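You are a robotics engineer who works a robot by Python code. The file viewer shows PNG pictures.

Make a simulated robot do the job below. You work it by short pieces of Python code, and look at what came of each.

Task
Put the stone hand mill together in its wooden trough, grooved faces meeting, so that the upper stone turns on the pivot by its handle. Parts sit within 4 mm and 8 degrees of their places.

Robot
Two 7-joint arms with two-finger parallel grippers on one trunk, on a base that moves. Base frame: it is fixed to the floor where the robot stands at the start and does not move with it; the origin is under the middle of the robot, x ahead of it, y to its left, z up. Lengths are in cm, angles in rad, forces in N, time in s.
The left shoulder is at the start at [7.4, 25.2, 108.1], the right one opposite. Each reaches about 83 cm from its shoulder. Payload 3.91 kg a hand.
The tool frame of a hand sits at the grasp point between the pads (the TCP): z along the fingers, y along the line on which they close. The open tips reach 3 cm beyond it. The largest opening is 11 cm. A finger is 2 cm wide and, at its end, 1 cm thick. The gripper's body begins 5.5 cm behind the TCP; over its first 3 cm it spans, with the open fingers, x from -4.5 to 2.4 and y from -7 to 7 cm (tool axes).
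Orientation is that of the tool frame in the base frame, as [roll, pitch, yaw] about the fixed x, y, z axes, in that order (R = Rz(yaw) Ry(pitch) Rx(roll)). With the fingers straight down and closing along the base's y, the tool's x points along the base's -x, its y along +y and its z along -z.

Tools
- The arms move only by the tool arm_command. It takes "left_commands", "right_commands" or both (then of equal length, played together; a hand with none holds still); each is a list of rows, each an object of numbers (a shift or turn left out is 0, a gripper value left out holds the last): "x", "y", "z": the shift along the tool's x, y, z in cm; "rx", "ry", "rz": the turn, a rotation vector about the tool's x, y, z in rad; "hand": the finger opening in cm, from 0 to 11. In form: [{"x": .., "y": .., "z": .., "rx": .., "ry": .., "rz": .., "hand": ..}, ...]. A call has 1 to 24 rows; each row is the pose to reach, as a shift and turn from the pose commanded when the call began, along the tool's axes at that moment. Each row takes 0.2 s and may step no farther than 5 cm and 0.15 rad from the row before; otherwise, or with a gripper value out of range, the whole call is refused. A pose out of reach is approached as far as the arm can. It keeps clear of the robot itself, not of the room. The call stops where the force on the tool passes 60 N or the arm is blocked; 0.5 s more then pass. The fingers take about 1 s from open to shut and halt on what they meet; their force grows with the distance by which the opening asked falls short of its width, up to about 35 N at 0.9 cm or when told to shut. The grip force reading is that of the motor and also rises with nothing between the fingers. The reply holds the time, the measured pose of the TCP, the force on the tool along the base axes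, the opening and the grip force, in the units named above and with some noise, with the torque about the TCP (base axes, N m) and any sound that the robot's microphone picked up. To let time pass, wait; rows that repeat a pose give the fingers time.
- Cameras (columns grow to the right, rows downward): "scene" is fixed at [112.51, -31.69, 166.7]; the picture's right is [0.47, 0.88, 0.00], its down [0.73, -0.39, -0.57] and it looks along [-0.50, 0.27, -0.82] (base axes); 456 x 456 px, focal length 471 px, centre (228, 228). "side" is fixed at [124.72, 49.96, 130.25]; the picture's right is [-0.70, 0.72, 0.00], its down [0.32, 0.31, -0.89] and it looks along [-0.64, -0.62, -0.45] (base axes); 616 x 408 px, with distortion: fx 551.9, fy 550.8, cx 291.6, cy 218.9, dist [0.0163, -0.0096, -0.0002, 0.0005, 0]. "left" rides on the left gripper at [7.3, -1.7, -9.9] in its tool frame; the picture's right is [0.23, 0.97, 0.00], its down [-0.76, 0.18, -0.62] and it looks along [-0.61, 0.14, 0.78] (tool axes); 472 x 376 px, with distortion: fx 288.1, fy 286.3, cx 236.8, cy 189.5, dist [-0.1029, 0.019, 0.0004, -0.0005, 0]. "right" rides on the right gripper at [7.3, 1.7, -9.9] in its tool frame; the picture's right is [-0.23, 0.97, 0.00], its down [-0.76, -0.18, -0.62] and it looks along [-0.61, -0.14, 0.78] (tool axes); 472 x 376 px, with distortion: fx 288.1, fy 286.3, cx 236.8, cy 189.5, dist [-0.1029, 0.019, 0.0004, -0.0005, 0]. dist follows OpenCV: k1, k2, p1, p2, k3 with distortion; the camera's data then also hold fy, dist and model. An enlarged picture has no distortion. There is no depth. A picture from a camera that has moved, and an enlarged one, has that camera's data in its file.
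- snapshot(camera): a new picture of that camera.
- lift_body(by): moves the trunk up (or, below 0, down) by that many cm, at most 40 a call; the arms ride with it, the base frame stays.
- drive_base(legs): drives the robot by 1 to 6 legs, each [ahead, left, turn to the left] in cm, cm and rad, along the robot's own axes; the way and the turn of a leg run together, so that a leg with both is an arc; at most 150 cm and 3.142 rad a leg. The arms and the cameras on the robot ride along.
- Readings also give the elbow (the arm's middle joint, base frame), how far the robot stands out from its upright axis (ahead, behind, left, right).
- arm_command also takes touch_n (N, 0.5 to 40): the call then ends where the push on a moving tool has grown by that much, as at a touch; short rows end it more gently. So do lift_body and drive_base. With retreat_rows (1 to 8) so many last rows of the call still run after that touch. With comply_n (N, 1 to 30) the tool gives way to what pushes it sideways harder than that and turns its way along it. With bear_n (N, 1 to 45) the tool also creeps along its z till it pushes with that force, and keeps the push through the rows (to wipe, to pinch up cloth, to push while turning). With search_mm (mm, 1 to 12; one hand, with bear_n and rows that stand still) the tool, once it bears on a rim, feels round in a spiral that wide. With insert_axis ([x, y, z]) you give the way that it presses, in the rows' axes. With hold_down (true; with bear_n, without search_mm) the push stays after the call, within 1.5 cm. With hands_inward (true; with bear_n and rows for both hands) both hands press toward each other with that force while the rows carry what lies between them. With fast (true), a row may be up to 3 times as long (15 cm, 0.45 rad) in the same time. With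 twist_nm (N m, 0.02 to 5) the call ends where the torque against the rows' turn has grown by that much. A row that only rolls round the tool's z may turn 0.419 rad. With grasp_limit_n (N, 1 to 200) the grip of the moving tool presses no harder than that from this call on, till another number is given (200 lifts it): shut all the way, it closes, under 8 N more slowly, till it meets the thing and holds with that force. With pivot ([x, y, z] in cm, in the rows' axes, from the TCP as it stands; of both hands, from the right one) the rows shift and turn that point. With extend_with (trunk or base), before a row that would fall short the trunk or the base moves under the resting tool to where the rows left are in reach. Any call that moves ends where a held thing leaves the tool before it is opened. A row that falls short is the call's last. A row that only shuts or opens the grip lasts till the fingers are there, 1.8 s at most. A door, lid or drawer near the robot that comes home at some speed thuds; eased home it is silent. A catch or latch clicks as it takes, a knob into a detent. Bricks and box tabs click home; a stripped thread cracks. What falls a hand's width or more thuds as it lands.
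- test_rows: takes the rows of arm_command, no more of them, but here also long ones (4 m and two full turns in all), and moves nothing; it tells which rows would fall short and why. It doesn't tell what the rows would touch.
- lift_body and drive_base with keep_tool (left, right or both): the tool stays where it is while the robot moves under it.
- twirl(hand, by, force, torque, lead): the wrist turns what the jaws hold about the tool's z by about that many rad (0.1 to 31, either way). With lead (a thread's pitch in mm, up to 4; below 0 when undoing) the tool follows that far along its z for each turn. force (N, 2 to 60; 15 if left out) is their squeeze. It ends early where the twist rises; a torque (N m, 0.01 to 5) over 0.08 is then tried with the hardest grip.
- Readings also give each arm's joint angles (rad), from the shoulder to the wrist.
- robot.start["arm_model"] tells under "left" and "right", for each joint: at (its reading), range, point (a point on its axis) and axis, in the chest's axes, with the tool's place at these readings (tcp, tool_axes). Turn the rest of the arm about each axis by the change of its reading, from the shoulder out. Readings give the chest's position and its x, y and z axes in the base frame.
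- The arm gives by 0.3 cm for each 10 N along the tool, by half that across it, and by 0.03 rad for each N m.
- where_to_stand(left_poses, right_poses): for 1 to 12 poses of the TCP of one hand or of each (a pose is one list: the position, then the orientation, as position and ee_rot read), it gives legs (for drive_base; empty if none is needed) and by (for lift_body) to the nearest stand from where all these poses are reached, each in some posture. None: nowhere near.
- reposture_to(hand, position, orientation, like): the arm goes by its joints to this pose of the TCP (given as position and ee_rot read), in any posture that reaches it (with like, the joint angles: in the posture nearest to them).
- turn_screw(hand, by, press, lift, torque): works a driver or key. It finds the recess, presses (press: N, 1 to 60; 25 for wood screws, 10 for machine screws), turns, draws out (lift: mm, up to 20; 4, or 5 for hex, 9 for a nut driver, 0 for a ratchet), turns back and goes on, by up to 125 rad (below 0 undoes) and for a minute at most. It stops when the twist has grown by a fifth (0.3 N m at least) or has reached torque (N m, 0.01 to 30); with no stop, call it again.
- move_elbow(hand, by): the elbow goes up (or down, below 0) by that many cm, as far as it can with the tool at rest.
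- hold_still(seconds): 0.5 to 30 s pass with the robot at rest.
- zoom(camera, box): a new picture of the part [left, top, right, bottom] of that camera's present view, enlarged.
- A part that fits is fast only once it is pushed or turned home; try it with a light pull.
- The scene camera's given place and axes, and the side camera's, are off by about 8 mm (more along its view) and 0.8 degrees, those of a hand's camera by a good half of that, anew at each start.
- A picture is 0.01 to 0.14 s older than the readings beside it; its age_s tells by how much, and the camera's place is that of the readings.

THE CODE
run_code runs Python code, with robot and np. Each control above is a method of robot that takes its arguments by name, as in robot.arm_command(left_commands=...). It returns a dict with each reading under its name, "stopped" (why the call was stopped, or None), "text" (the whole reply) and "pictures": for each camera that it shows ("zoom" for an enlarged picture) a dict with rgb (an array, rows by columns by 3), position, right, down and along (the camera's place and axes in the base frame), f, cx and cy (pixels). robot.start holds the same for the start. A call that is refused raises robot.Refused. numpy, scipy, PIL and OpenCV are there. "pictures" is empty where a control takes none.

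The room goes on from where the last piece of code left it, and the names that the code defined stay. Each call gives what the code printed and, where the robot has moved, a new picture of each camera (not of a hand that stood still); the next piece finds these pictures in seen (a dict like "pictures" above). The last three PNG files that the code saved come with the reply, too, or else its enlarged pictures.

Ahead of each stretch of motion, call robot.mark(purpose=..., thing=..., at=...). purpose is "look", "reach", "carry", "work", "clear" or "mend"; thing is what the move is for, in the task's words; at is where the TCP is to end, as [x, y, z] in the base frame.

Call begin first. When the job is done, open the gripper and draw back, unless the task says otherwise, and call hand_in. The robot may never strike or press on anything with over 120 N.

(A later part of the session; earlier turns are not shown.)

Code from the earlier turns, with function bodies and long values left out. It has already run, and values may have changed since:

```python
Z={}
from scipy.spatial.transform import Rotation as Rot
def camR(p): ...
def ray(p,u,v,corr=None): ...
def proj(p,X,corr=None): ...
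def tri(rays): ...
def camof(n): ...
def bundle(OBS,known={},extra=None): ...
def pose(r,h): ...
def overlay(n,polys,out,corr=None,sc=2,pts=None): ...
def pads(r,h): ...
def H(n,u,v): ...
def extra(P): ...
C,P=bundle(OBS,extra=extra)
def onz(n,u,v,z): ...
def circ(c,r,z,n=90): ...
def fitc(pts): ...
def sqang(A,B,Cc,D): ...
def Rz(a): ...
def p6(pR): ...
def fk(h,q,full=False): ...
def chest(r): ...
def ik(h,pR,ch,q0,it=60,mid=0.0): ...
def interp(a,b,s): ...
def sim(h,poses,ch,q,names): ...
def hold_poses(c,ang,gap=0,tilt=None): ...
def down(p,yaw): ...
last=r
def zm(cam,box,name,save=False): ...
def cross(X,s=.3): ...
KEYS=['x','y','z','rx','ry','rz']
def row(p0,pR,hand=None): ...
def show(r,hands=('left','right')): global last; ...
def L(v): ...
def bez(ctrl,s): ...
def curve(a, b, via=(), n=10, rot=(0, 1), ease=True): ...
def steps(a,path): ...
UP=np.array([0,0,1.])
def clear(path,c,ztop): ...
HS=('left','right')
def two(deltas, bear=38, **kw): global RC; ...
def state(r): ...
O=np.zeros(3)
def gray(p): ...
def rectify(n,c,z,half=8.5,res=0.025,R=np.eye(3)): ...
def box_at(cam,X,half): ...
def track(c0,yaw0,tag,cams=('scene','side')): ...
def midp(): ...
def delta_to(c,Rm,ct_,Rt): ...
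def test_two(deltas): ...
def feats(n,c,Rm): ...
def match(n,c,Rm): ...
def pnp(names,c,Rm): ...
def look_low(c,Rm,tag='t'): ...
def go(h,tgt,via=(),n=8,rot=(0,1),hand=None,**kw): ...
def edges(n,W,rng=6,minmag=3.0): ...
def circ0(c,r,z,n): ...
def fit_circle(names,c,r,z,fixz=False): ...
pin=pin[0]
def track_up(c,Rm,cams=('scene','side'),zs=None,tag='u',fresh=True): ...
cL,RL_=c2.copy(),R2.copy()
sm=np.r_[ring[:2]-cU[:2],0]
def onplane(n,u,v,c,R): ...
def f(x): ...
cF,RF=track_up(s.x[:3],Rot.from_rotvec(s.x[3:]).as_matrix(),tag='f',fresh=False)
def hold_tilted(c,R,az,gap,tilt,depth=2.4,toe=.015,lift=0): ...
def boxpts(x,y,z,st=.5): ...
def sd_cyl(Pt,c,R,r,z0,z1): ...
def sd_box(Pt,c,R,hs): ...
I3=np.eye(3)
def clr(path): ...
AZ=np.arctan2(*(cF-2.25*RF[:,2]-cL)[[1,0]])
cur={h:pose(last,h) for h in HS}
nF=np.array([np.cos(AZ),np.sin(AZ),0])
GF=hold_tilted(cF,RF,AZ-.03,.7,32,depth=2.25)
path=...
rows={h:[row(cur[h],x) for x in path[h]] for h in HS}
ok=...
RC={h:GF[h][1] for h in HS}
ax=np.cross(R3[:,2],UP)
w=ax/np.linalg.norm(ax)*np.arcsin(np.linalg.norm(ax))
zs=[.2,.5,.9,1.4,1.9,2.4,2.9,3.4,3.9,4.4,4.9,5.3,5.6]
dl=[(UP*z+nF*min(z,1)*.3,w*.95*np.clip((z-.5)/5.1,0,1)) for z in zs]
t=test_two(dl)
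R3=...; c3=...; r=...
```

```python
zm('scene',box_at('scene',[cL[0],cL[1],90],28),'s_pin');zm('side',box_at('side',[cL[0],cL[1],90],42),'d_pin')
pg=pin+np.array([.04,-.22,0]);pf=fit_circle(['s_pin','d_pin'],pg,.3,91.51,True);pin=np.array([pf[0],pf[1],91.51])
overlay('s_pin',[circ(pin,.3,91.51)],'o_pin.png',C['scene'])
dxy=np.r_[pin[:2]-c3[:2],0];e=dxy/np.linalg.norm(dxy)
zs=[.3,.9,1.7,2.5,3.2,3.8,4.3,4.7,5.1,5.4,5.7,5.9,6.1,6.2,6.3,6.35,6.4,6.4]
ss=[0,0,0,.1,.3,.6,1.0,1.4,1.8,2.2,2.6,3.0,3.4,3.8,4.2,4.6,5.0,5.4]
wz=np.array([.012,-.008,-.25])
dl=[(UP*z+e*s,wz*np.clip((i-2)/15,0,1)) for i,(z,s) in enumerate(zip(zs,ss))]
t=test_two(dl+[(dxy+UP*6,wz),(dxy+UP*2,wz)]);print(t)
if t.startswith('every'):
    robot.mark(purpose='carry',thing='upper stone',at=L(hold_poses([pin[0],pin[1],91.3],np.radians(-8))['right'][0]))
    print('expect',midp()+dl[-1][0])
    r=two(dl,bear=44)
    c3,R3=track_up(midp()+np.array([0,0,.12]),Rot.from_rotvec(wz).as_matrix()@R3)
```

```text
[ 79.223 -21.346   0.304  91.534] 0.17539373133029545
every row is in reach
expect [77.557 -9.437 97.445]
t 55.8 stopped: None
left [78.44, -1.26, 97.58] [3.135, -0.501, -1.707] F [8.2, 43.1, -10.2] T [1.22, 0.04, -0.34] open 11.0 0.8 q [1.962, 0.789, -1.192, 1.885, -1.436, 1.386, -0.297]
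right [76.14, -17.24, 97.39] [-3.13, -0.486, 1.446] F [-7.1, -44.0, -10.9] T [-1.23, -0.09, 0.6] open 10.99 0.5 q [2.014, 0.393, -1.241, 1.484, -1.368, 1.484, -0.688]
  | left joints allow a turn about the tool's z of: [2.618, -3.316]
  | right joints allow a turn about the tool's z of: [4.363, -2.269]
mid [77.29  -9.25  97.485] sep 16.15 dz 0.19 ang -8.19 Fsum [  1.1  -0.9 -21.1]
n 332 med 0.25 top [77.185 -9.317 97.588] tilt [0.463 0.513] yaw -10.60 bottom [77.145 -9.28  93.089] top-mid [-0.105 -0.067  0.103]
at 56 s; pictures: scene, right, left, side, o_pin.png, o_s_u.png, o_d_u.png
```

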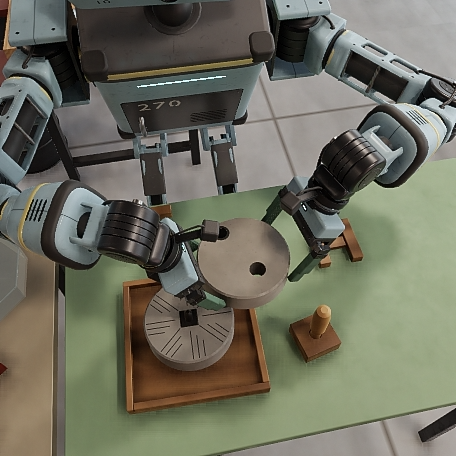

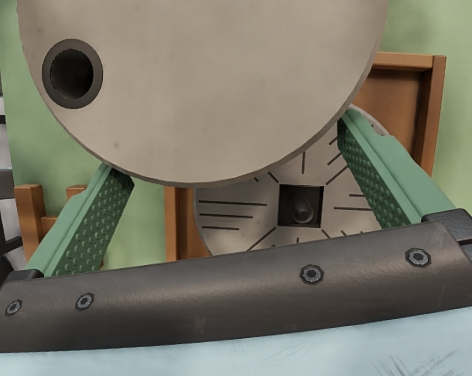

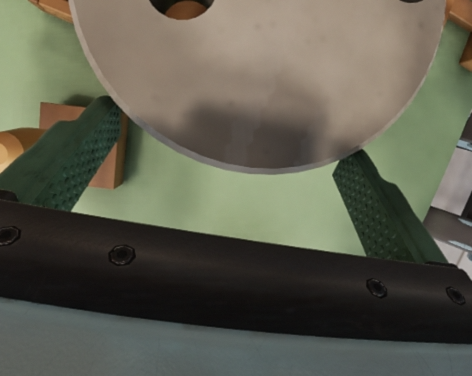

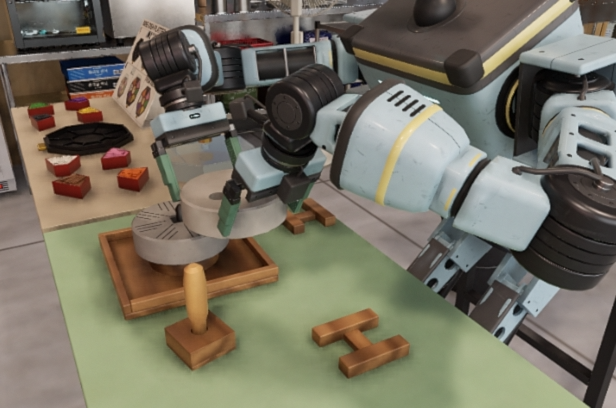

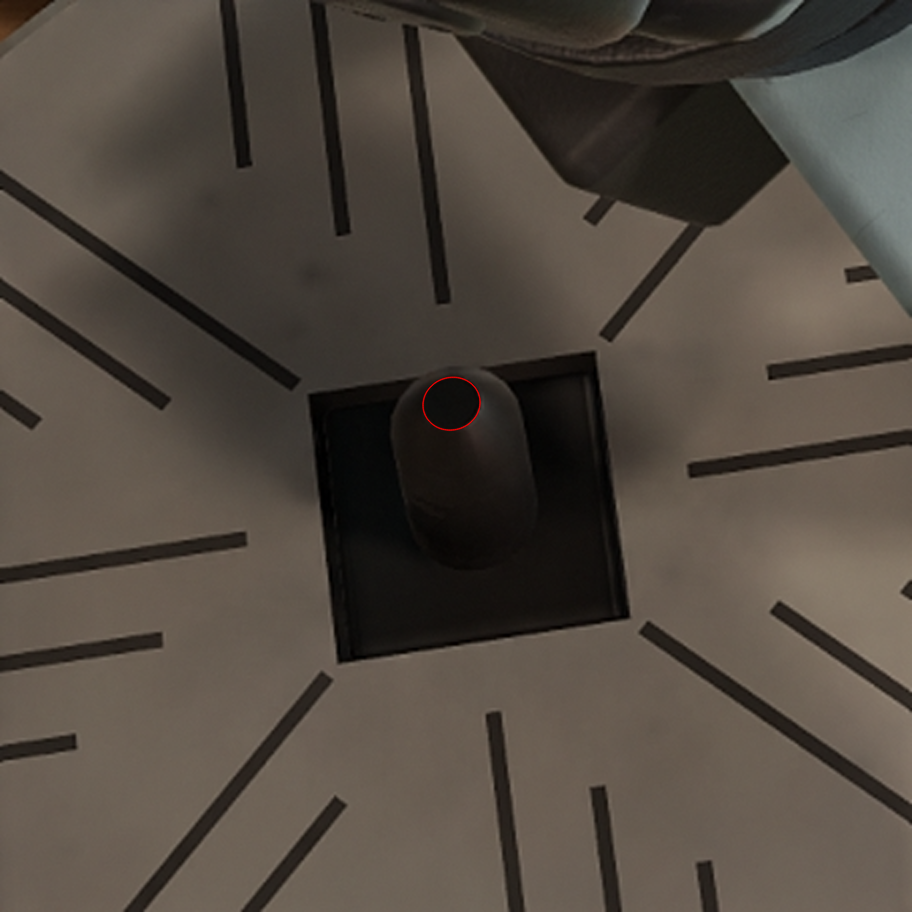

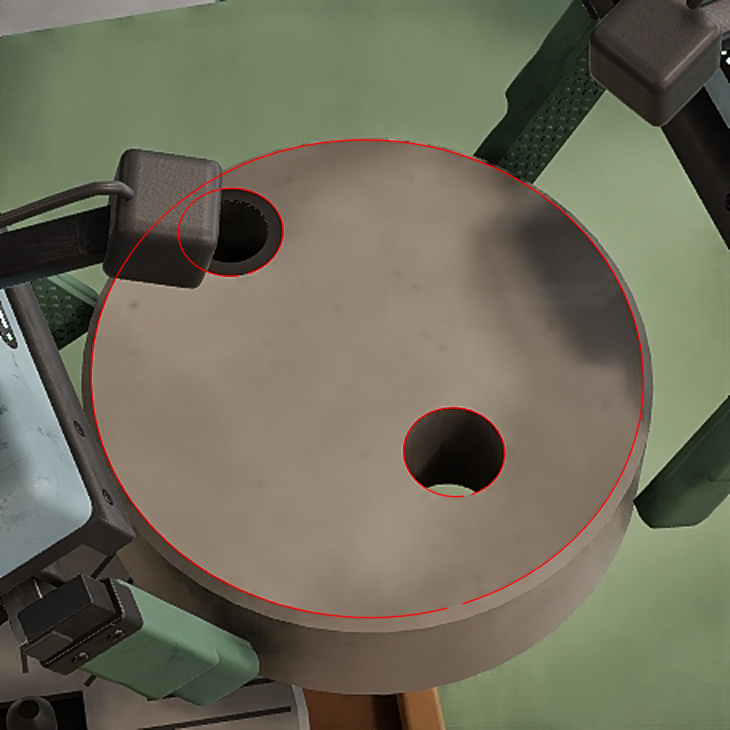

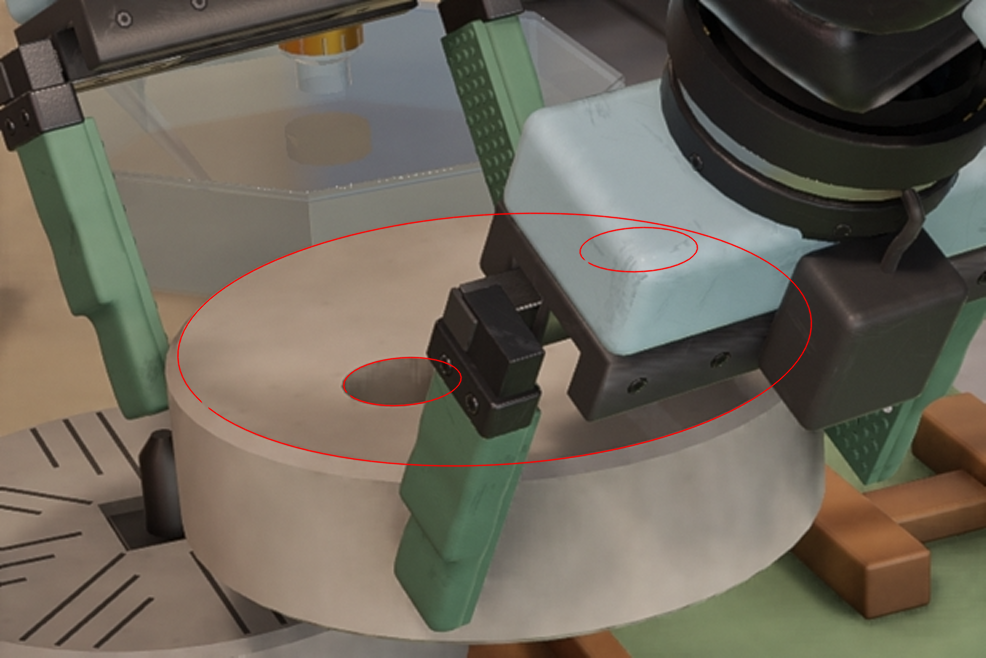

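```python
b=c3-4.5*R3[:,2];dxy=np.r_[pin[:2]-b[:2],0]
st=np.r_[.6,np.ones(22),.6];ss=np.cumsum(st)/st.sum()
dl=[(dxy*s-UP*.9*np.clip((s-.55)/.45,0,1),O) for s in ss]
print('expect',midp()+dl[-1][0])
r=two(dl,bear=44)
c3,R3=track_up(midp()+np.array([-.08,-.05,.1]),R3,zs=.1)
print(pin)
```

```text
expect [ 79.368 -21.316  96.585]
t 61.0 stopped: None
left [80.31, -13.51, 96.46] [3.136, -0.498, -1.721] F [3.9, 41.6, -11.7] T [1.18, -0.28, -0.62] open 11.0 0.4 q [1.998, 0.429, -1.255, 1.538, -1.532, 1.361, -0.309]
right [78.25, -29.37, 96.6] [-3.13, -0.49, 1.432] F [-4.0, -43.8, -10.8] T [-1.14, 0.2, 0.3] open 10.99 0.6 q [1.995, 0.518, -1.197, 1.283, -1.339, 1.585, -0.984]
  | left joints allow a turn about the tool's z of: [2.618, -3.316]
  | right joints allow a turn about the tool's z of: [4.014, -1.92]
mid [ 79.28 -21.44  96.53] sep 15.99 dz -0.14 ang -7.40 Fsum [ -0.1  -2.2 -22.5]
n 343 med 0.26 top [ 79.229 -21.364  96.635] tilt [-1.133  0.759] yaw -11.39 bottom [ 79.169 -21.453  92.136] top-mid [-0.051  0.076  0.105]
[ 79.223 -21.346  91.51 ]
at 61 s; pictures: scene, right, left, side, o_s_u.png, o_d_u.png
```

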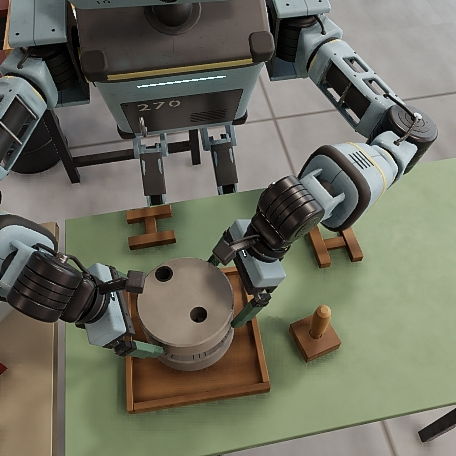

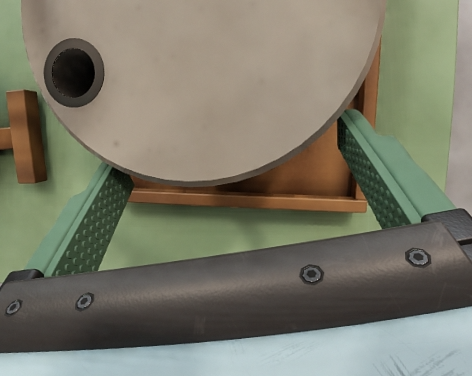

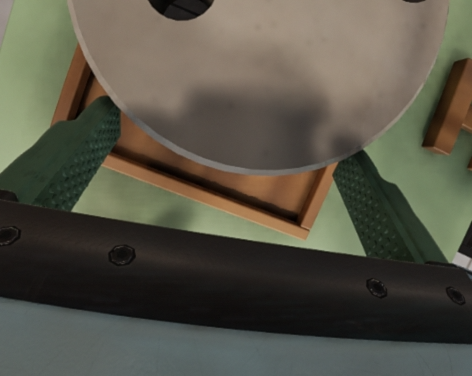

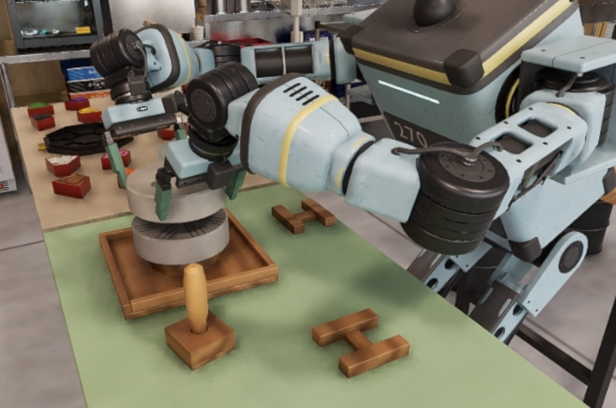

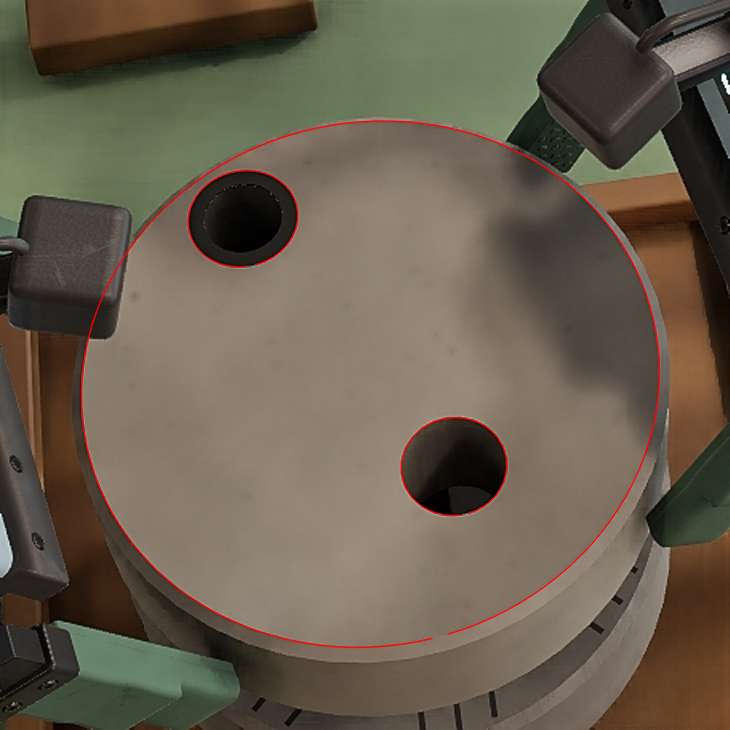

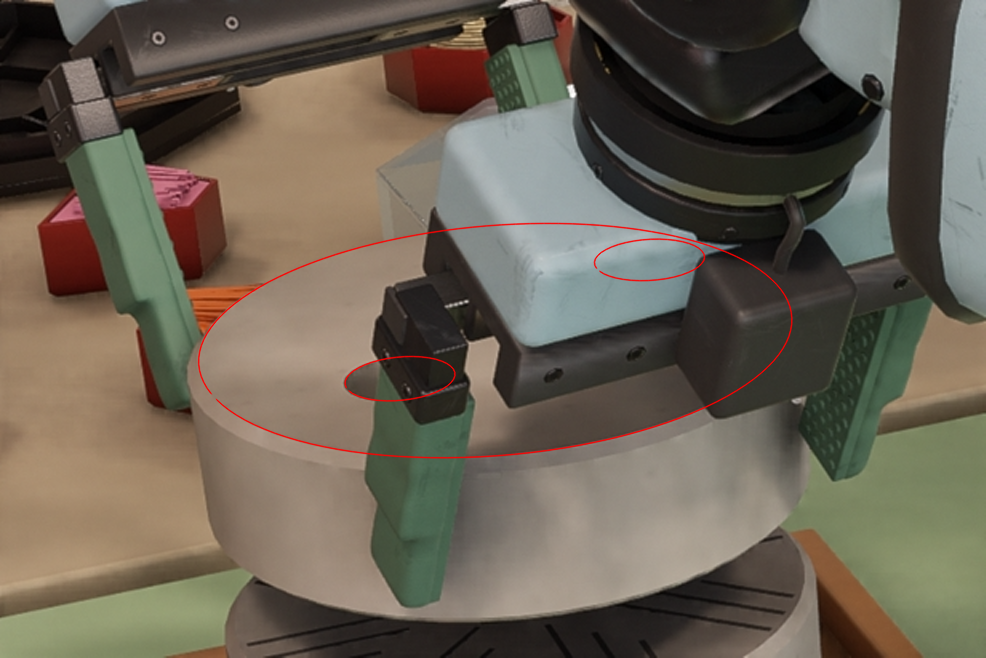

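```python
d0=np.array([.04,.05,0]);w=np.array([.01,-.008,0])
dl=[(d0-UP*z,w) for z in(.2,.5,.8,1.1,1.4,1.8,2.2,2.55,2.85,3.1,3.3,3.5,3.65)]
r=two(dl,bear=42,touch_n=13)
c3,R3=track_up(midp()+np.array([-.05,0,.15]),Rz(np.radians(-11.4)),zs=.2)
```

```text
t 63.8 stopped: None
left [80.37, -13.34, 93.44] [-3.139, -0.497, -1.727] F [4.6, 40.2, -1.2] T [0.94, -0.06, -0.6] open 11.05 0.1 q [1.95, 0.436, -1.278, 1.548, -1.573, 1.314, -0.325]
right [78.1, -29.39, 93.33] [-3.138, -0.509, 1.433] F [-1.5, -41.5, -4.3] T [-0.94, 0.34, 0.25] open 10.99 0.7 q [1.932, 0.532, -1.203, 1.3, -1.361, 1.525, -1.012]
  | left joints allow a turn about the tool's z of: [2.618, -3.316]
  | right joints allow a turn about the tool's z of: [4.538, -1.92]
mid [ 79.235 -21.365  93.385] sep 16.21 dz 0.11 ang -8.05 Fsum [ 3.1 -1.3 -5.5]
n 352 med 0.25 top [ 79.222 -21.371  93.511] tilt [-0.045  0.085] yaw -11.55 bottom [ 79.215 -21.374  89.011] top-mid [-0.013 -0.006  0.126]
at 64 s; pictures: scene, right, left, side, o_s_u.png, o_d_u.png
```

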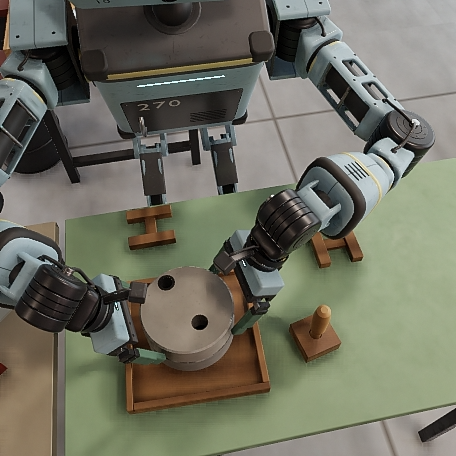

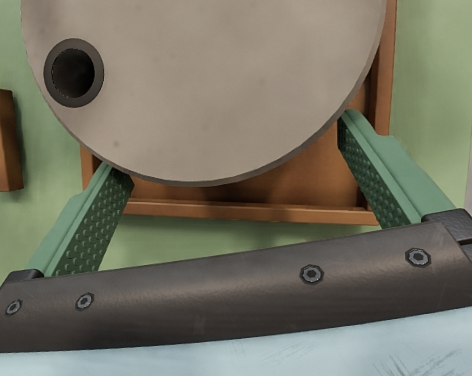

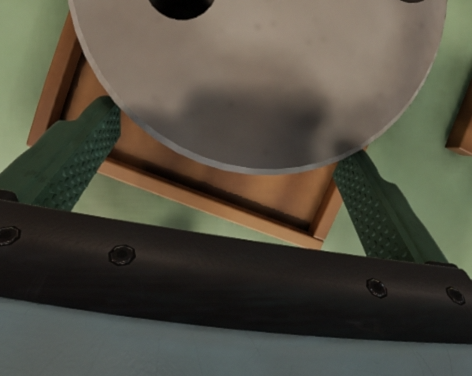

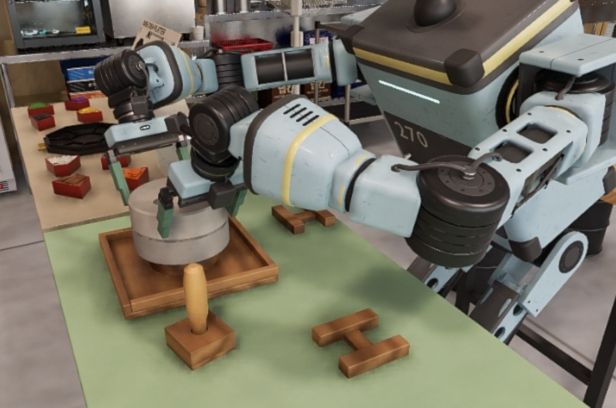

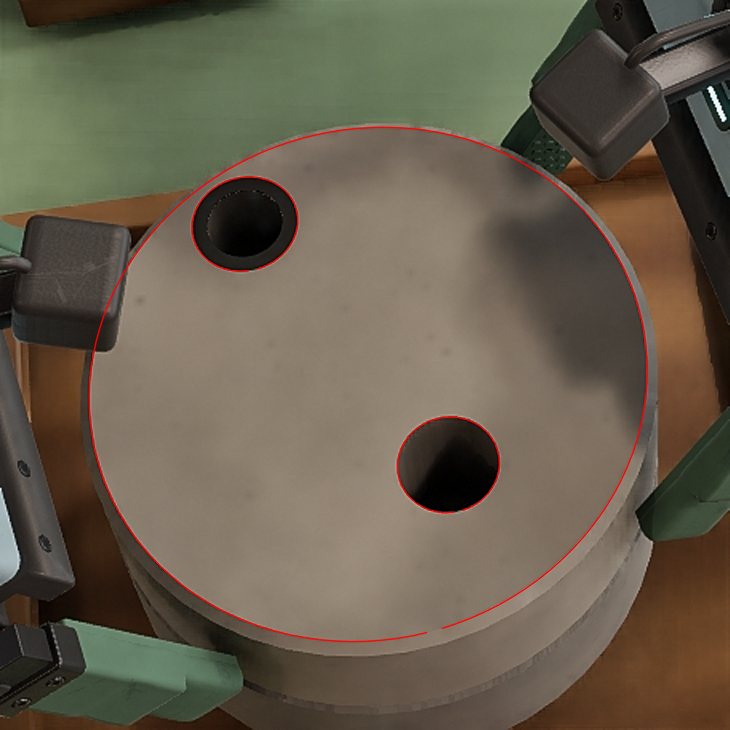

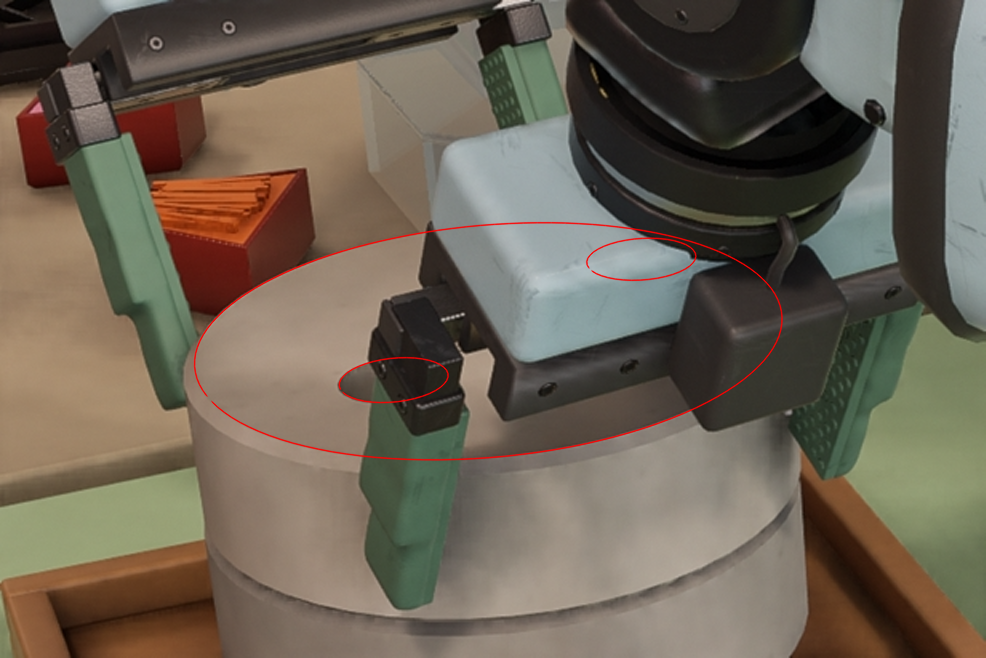

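```python
a=np.radians(-8);n_=np.array([-np.sin(a),np.cos(a),0])
robot.mark(purpose='clear',thing='upper stone',at=L(np.array(last['right_position'])-n_*2.3+UP*3.5))
rows={h:[dict(zip(KEYS[:3],L(RC[h].T@(s*n_*o+UP*z)))) for o,z in[(.5,-.15),(1.3,-.25),(2.2,-.3),(3.2,-.1),(4.0,1.2),(4.4,3.2)]] for h,s in(('left',1),('right',-1))}
show(robot.arm_command(left_commands=rows['left'],right_commands=rows['right']));state(last)
zm('scene',[276,290,356,370],'s_han2');zm('side',[120,255,300,375],'d_han2')
ht=fit_circle(['s_han2','d_han2'],P['htop'],.58,93.27);print('handle top',ht)
cur={h:pose(last,h) for h in HS}
GH=down([ht[0]-.02,ht[1],90.4],70)
RP=(np.array([66,-42,104.]),cur['right'][1])
N=13
path={'left':curve(cur['left'],GH,[cur['left'][0]+np.array([3,4,7.]),GH[0]+UP*15,GH[0]+UP*9],n=N,rot=(0,.6)),'right':curve(cur['right'],RP,[cur['right'][0]+np.array([-2,-5,5.])],n=N)}
hands=[max(6,11-.9*(i+1)) for i in range(N)]
rows={'left':[row(cur['left'],x,hand=o) for x,o in zip(path['left'],hands)],'right':[row(cur['right'],x) for x in path['right']]}
mc=min(sd_cyl(np.vstack([p+boxpts((-1,1),(s*o/2,s*(o/2+1.5)),(-5,3))@R.T for s in(-1,1)]),np.array([ht[0],ht[1],80]),I3,1.4,0,13.3) for (p,R),o in zip(path['left'],hands))
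t=robot.test_rows(left_commands=rows['left'],right_commands=rows['right'])['text'];print(t,mc,[steps(cur[h],path[h]) for h in HS])
if t.startswith('every') and mc>1 and np.linalg.norm(ht[:2]-P['htop'][:2])<.3:
    robot.mark(purpose='reach',thing='handle',at=L(GH[0]))
    show(robot.arm_command(left_commands=rows['left'],right_commands=rows['right']));print(GH[0])
    zm('side',[110,240,310,373],'d_han3',True)
```

```text
t 65.5 stopped: None
left [80.34, -10.52, 96.89] [-3.137, -0.549, -1.718] F [-0.2, 0.8, 0.6] T [-0.03, -0.04, 0.02] open 11.04 0.0 q [1.965, 0.532, -1.218, 1.635, -1.518, 1.33, -0.318]
right [77.39, -31.64, 96.47] [3.134, -0.559, 1.45] F [-1.1, 0.2, 0.8] T [0.01, 0.01, -0.02] open 10.98 0.0 q [1.96, 0.574, -1.155, 1.274, -1.297, 1.581, -1.063]
  | left joints allow a turn about the tool's z of: [2.618, -3.316]
  | right joints allow a turn about the tool's z of: [4.189, -1.92]
mid [ 78.865 -21.08   96.68 ] sep 21.33 dz 0.42 ang -7.95 Fsum [-1.3  1.   1.4]
[90.845 -1.472  0.599 93.292] 0.22178847865821688
handle top [90.845 -1.472  0.599 93.292]
every row is in reach 1.5291065297130721 [(np.float64(2.41), 0.075), (np.float64(1.69), 0.0)]
t 68.5 stopped: None
left [91.04, -1.56, 90.31] [-3.138, -0.004, -1.921] F [0.0, -0.9, -1.1] T [-0.03, 0.03, -0.04] open 5.95 0.0 q [2.059, 0.426, -1.438, 1.187, -1.655, 1.651, -0.836]
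right [66.25, -42.09, 104.12] [3.13, -0.56, 1.453] F [0.1, 0.2, -0.3] T [0.03, -0.02, 0.01] open 10.98 0.1 q [2.0, 0.929, -1.028, 1.501, -1.14, 1.78, -1.073]
  | left joints allow a turn about the tool's z of: [2.094, -3.84]
  | right joints allow a turn about the tool's z of: [4.189, -1.92]
[90.825 -1.472 90.4  ]
at 69 s; pictures: scene, right, left, side, d_han3.png
```

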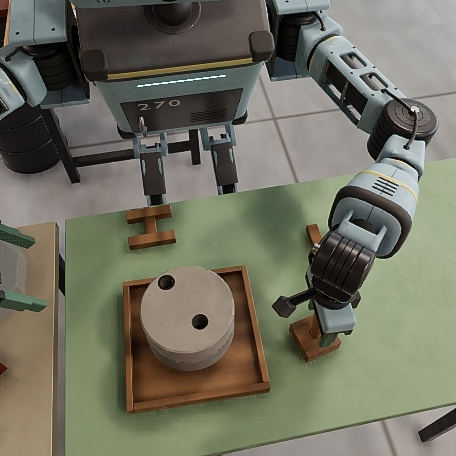

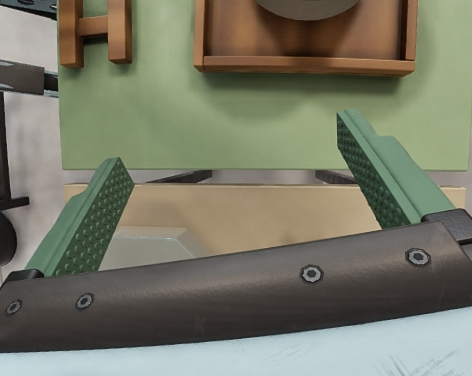

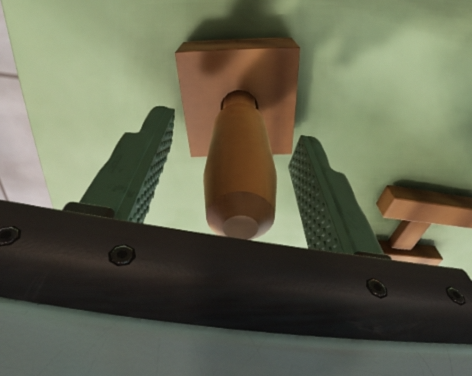

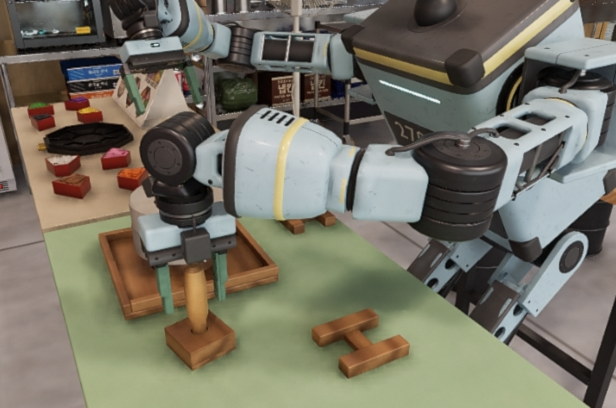

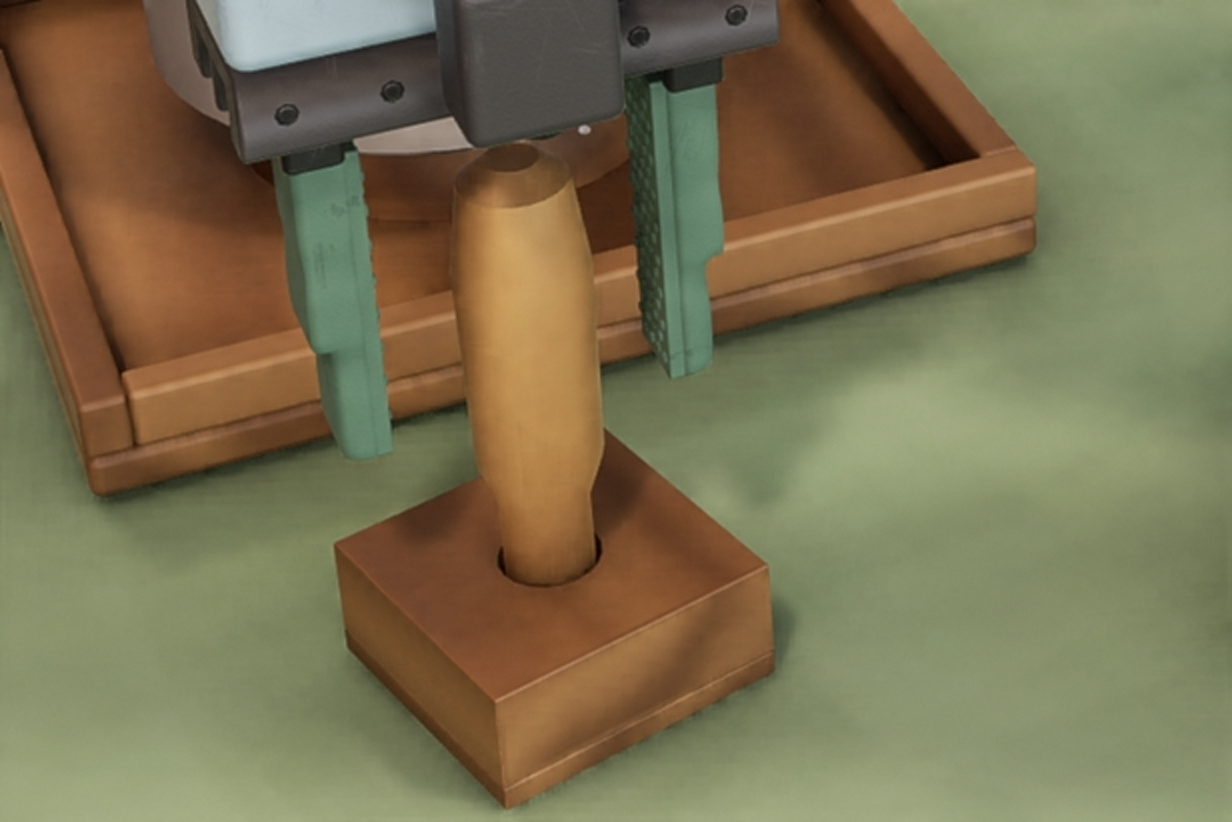

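```python
c3,R3=track_up(np.array([79.22,-21.37,93.51]),Rz(np.radians(-11.55)),cams=('scene',),zs=.02)
zm('scene',box_at('scene',c3+R3@sm,25),'s_so');so=fit_circle(['s_so'],c3+R3@sm,1.5,93.55,True);print(c3+R3@sm)
c_=pose(last,'left')
show(robot.arm_command(left_commands=[row(c_,GH,hand=4.5),row(c_,GH,hand=0)]),['left'])
gh=pose(last,'left')
if 2.3<last['left_opening']<3.0:
    robot.mark(purpose='carry',thing='handle',at=L([so[0],so[1],100.5]))
    show(robot.arm_command(left_commands=[row(gh,(gh[0]+UP*z,gh[1])) for z in(.5,1.5,3,4.5)]),['left'])
    zm('side',[110,225,310,358],'d_han4',True)
```

```text
n 218 med 0.10 top [ 79.145 -21.301  93.49 ] tilt [0.114 0.064] yaw -11.24 bottom [ 79.14  -21.292  88.99 ] top-mid [ 0.5    0.524 -3.725]
[ 73.387 -22.433   1.505  93.55 ] 0.24590629187877744
[ 73.363 -22.435  93.494]
t 69.4 stopped: None
left [90.9, -1.4, 90.28] [-3.135, 0.004, -1.922] F [-0.5, -0.4, 0.8] T [-0.03, 0.01, 0.0] open 2.76 34.9 q [2.061, 0.433, -1.442, 1.206, -1.66, 1.655, -0.824]
  | left joints allow a turn about the tool's z of: [2.094, -3.84]
t 70.6 stopped: None
left [90.7, -1.43, 94.9] [-3.135, 0.004, -1.922] F [-1.0, 0.6, -0.8] T [-0.01, -0.01, -0.01] open 2.76 34.7 q [2.129, 0.422, -1.414, 1.187, -1.625, 1.728, -0.829]
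  | left joints allow a turn about the tool's z of: [2.094, -3.84]
at 71 s; pictures: scene, left, side, o_s_u.png, d_han4.png
```

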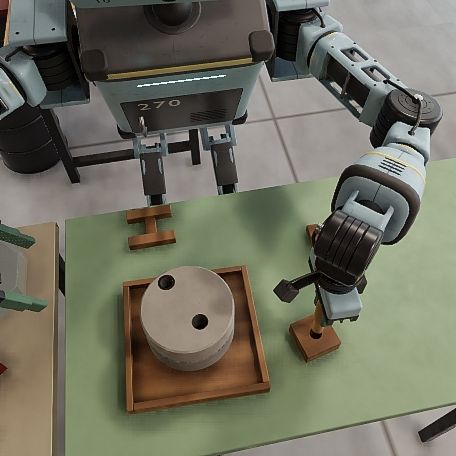

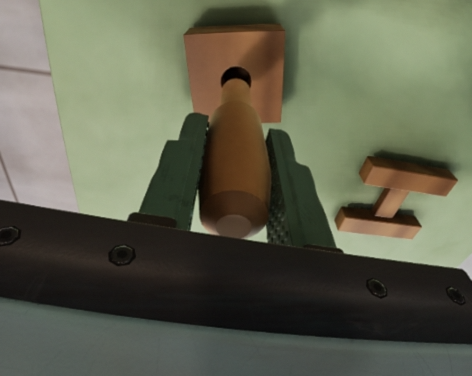

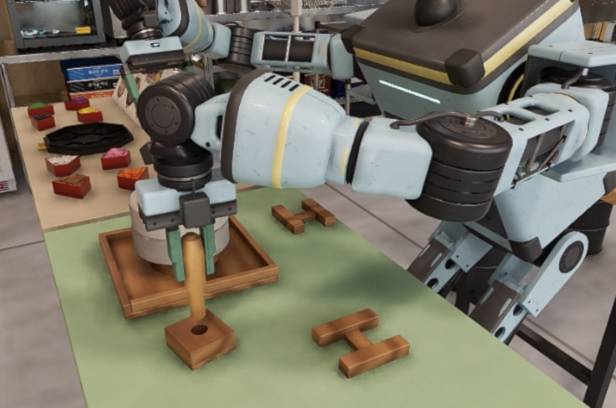

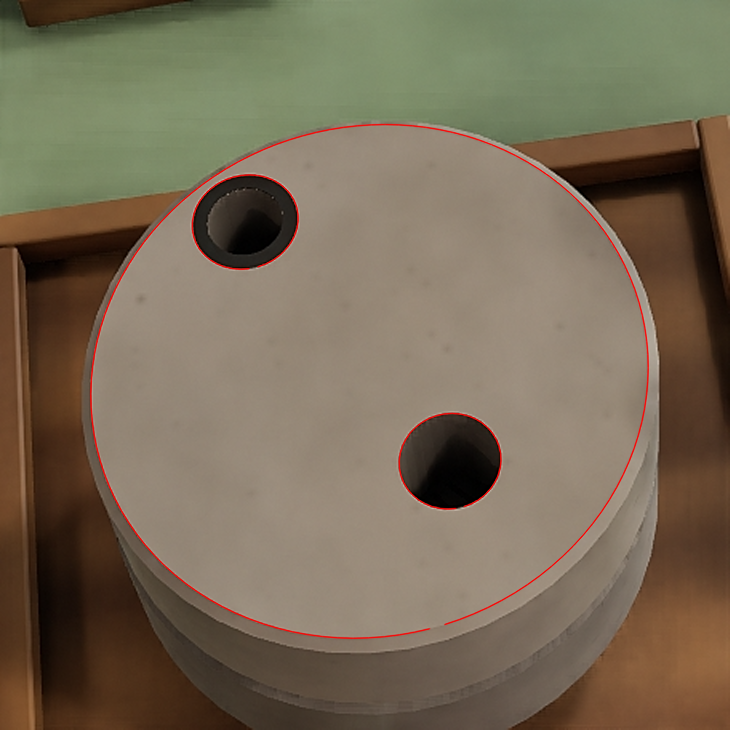

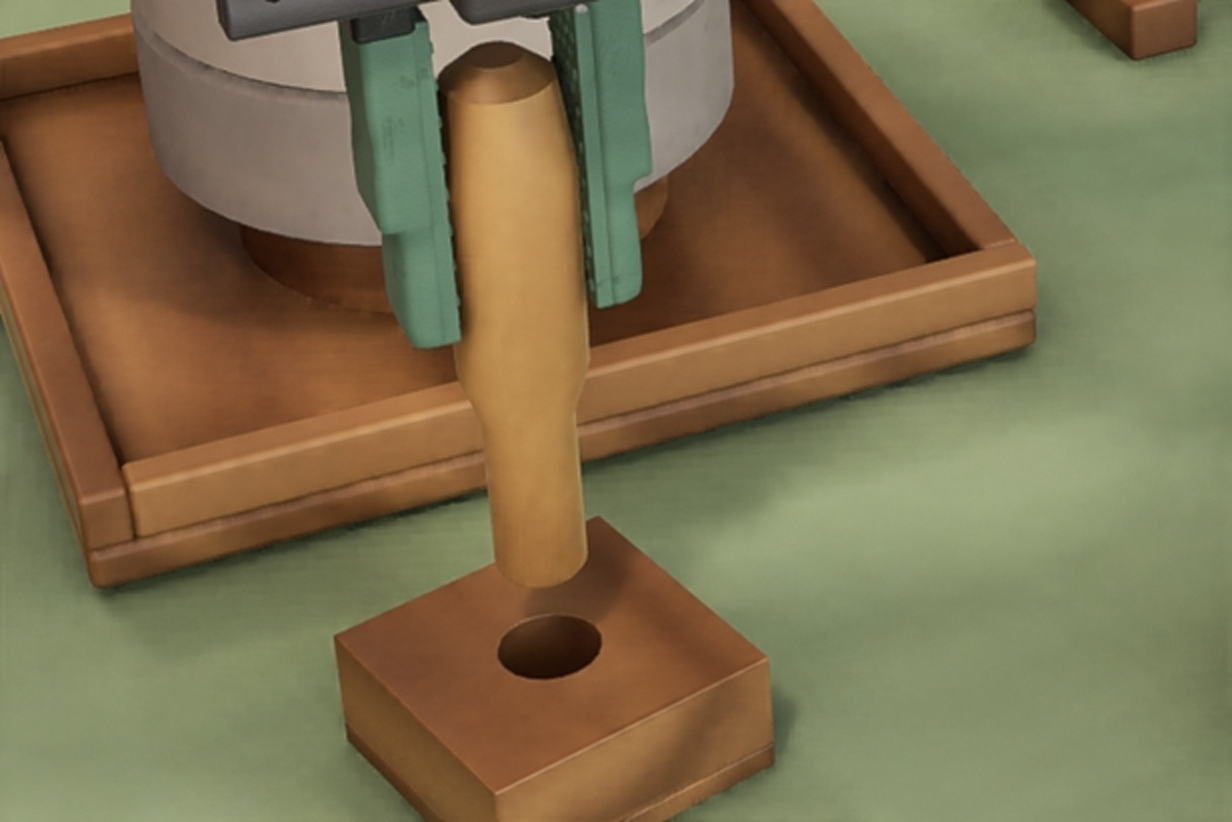

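```python
c_=pose(last,'left');HH=down([so[0],so[1],104.15],70)
pa=curve(c_,HH,[c_[0]+UP*13+np.array([-1,-1,0]),HH[0]+UP*6+np.array([2,2,0])],n=13)
print(np.array([np.r_[p-UP*10,np.linalg.norm(p[:2]-c3[:2])] for p,_ in pa]))
t=robot.test_rows(left_commands=[row(c_,x) for x in pa])['text'];print(t)
if t.startswith('every'):
    show(robot.arm_command(left_commands=[row(c_,x) for x in pa]),['left']);print(HH[0])
    zm('side',box_at('side',[so[0],so[1],97],48),'d_h5',True);zm('scene',box_at('scene',[so[0],so[1],95],30),'s_h5',True);zm('left',[186,35,286,115],'l_h5',True)
```

```text
[[ 90.508  -1.64   86.465  22.708]
 [ 90.04   -2.191  88.436  21.998]
 [ 89.185  -3.223  90.563  20.679]
 [ 87.923  -4.768  92.584  18.719]
 [ 86.322  -6.739  94.312  16.234]
 [ 84.487  -9.004  95.663  13.407]
 [ 82.524 -11.427  96.611  10.436]
 [ 80.528 -13.885  97.158   7.544]
 [ 78.588 -16.265  97.309   5.066]
 [ 76.791 -18.453  97.063   3.695]
 [ 75.236 -20.321  96.416   4.03 ]
 [ 74.053 -21.706  95.384   5.109]
 [ 73.387 -22.433  94.15    5.869]]
every row is in reach
t 73.5 stopped: None
left [73.57, -22.45, 104.26] [3.137, -0.001, -1.919] F [0.3, 0.4, -1.0] T [0.02, 0.02, -0.04] open 2.76 35.0 q [2.379, -0.119, -1.485, 1.009, -1.367, 1.754, -0.431]
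  | left joints allow a turn about the tool's z of: [2.443, -3.491]
[ 73.387 -22.433 104.15 ]
at 74 s; pictures: scene, left, side, d_h5.png, s_h5.png, l_h5.png
```

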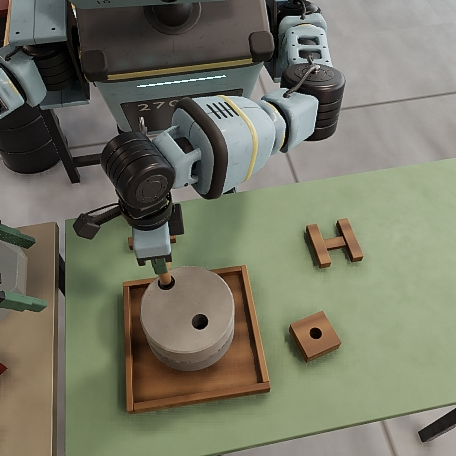

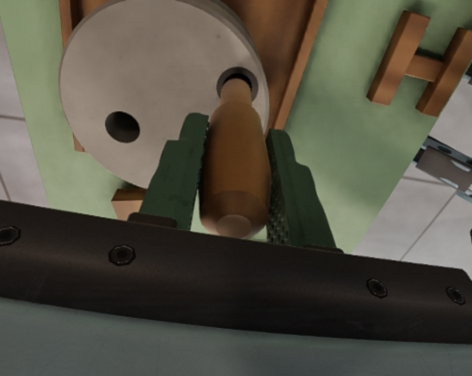

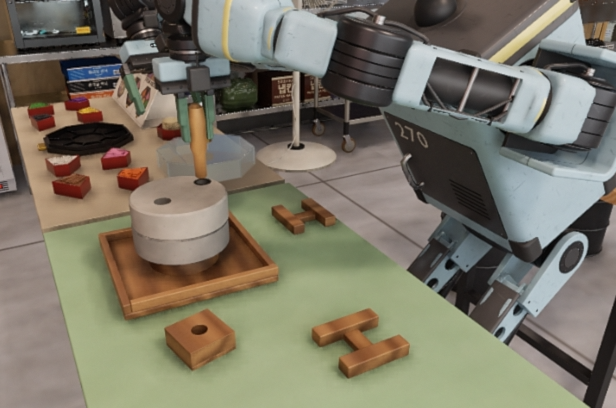

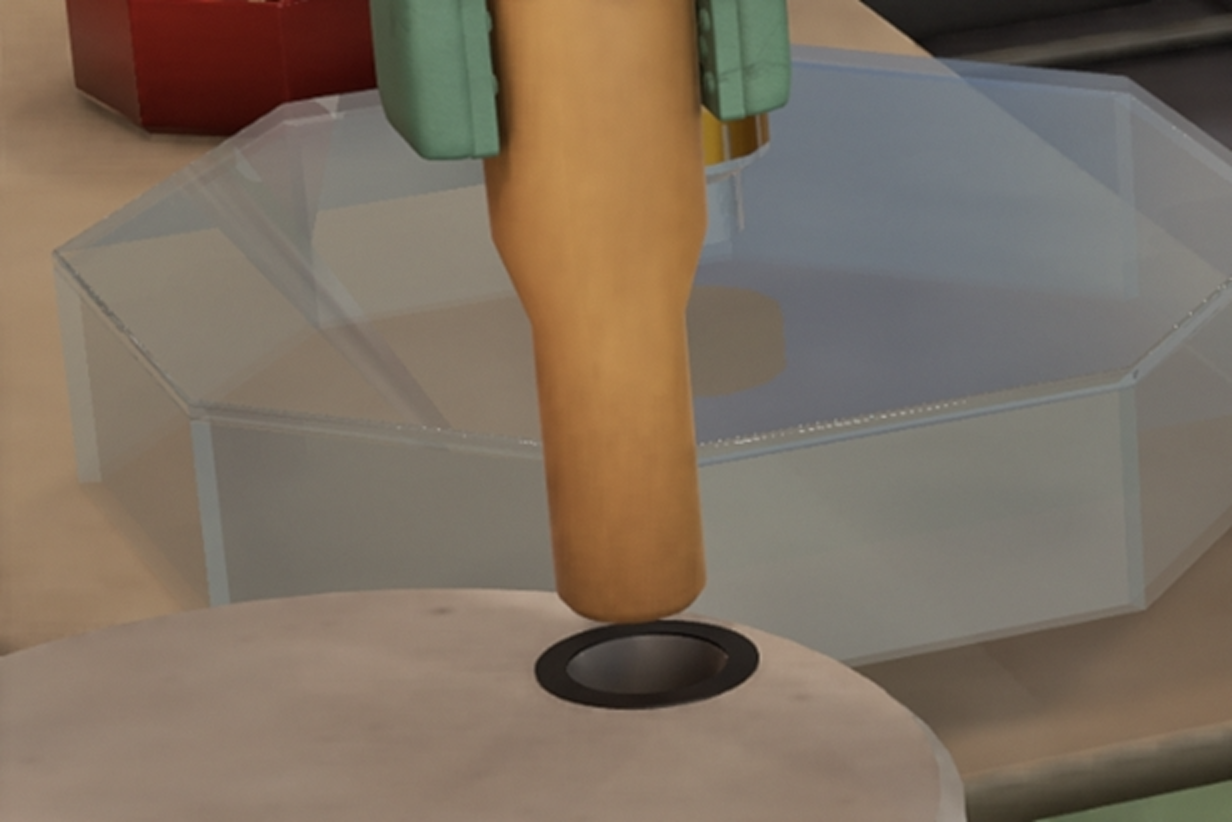

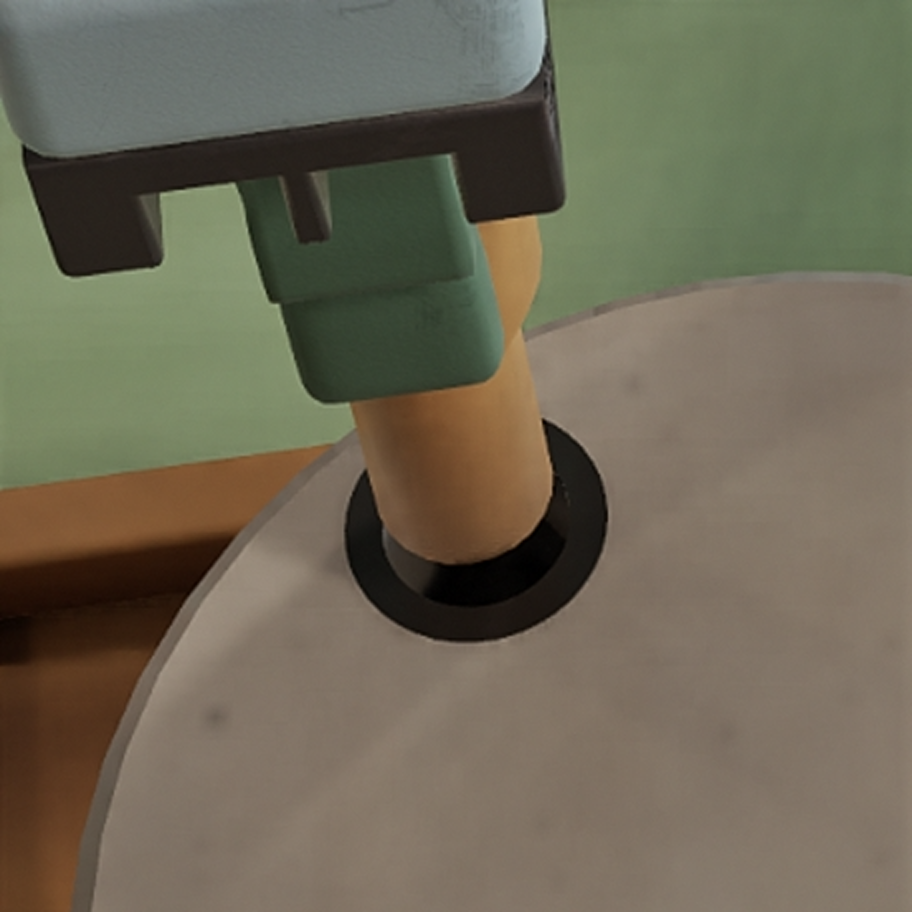

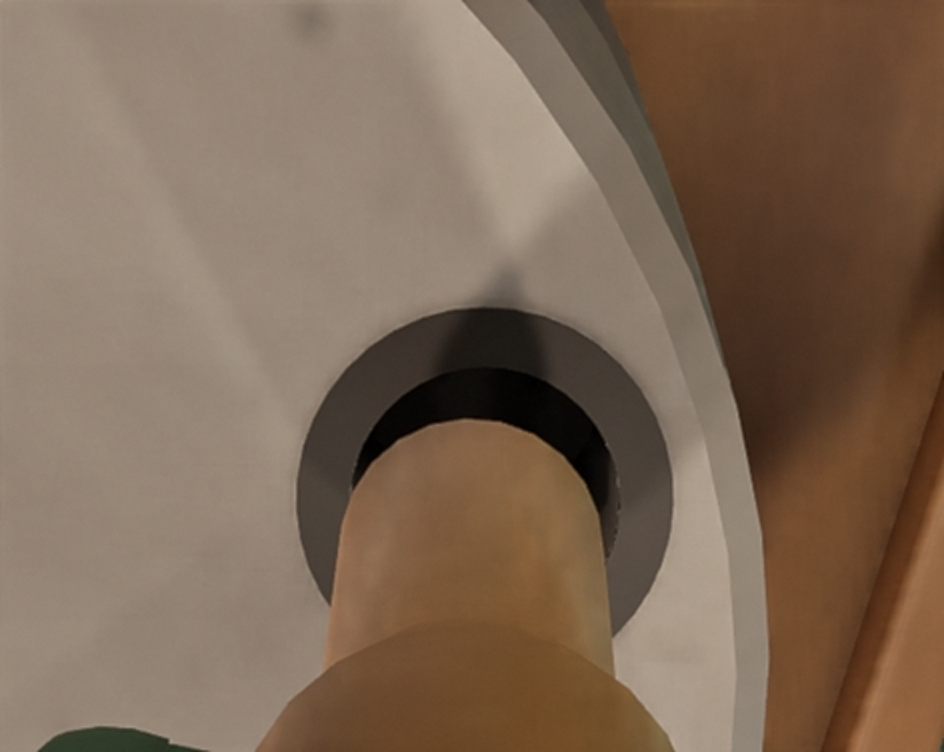

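```python
T2=lambda a,b:tri([ray(Z['d_h5'],a[0]/2,a[1]/2,C['side']),ray(Z['s_h5'],b[0]/2,b[1]/2,C['scene'])])
pg,e1=T2((630.5,580),(467,479));rg,e2=T2((647,664),(476,524));print(pg,e1,rg,e2)
def pl_(n,a,b): return np.cross(ray(Z[n],a[0]/2,a[1]/2,C[camof(n)])[1],ray(Z[n],b[0]/2,b[1]/2,C[camof(n)])[1])
axv=np.cross(pl_('d_h5',(630.5,580),(609,318)),pl_('s_h5',(467,479),(441,383)));axv/=axv[2];print('axis',axv)
dd=rg-pg;print(dd)
if np.linalg.norm(dd[:2])<.35 and np.linalg.norm(axv[:2])<.04:
    c_=pose(last,'left')
    rows=[row(c_,(c_[0]+np.array([dd[0],dd[1],-z]),c_[1])) for z in(.2,.5,.8,1.1,1.5,2,2.5,3,3.4,3.8,4.1,4.4,4.7,5.0)]
    show(robot.arm_command(left_commands=rows,touch_n=10),['left'])
    zm('side',box_at('side',[so[0],so[1],97],48),'d_h6',True)
```

```text
[ 73.524 -22.444  94.801] [0.02, 0.02] [ 73.39  -22.44   93.534] [0.0, 0.0]
axis [-0.005 -0.006  1.   ]
[-0.134  0.004 -1.267]
t 77.0 stopped: stopped in row 14 (left hand): the force on the tool changed by as much as was asked; the commanded pose now lies on the row's line, as far along as the tool got
left [73.33, -22.35, 100.08] [3.14, -0.003, -1.922] F [0.9, 0.2, 0.2] T [-0.05, -0.04, -0.01] open 2.76 35.0 q [2.313, -0.091, -1.518, 1.087, -1.405, 1.689, -0.396]
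  | left joints allow a turn about the tool's z of: [2.618, -3.491]
  | stopped in row 14 (left hand): the force on the tool changed by as much as was asked; the commanded pose now lies on the row's line, as far along as the tool got
at 77 s; pictures: scene, left, side, d_h6.png
```

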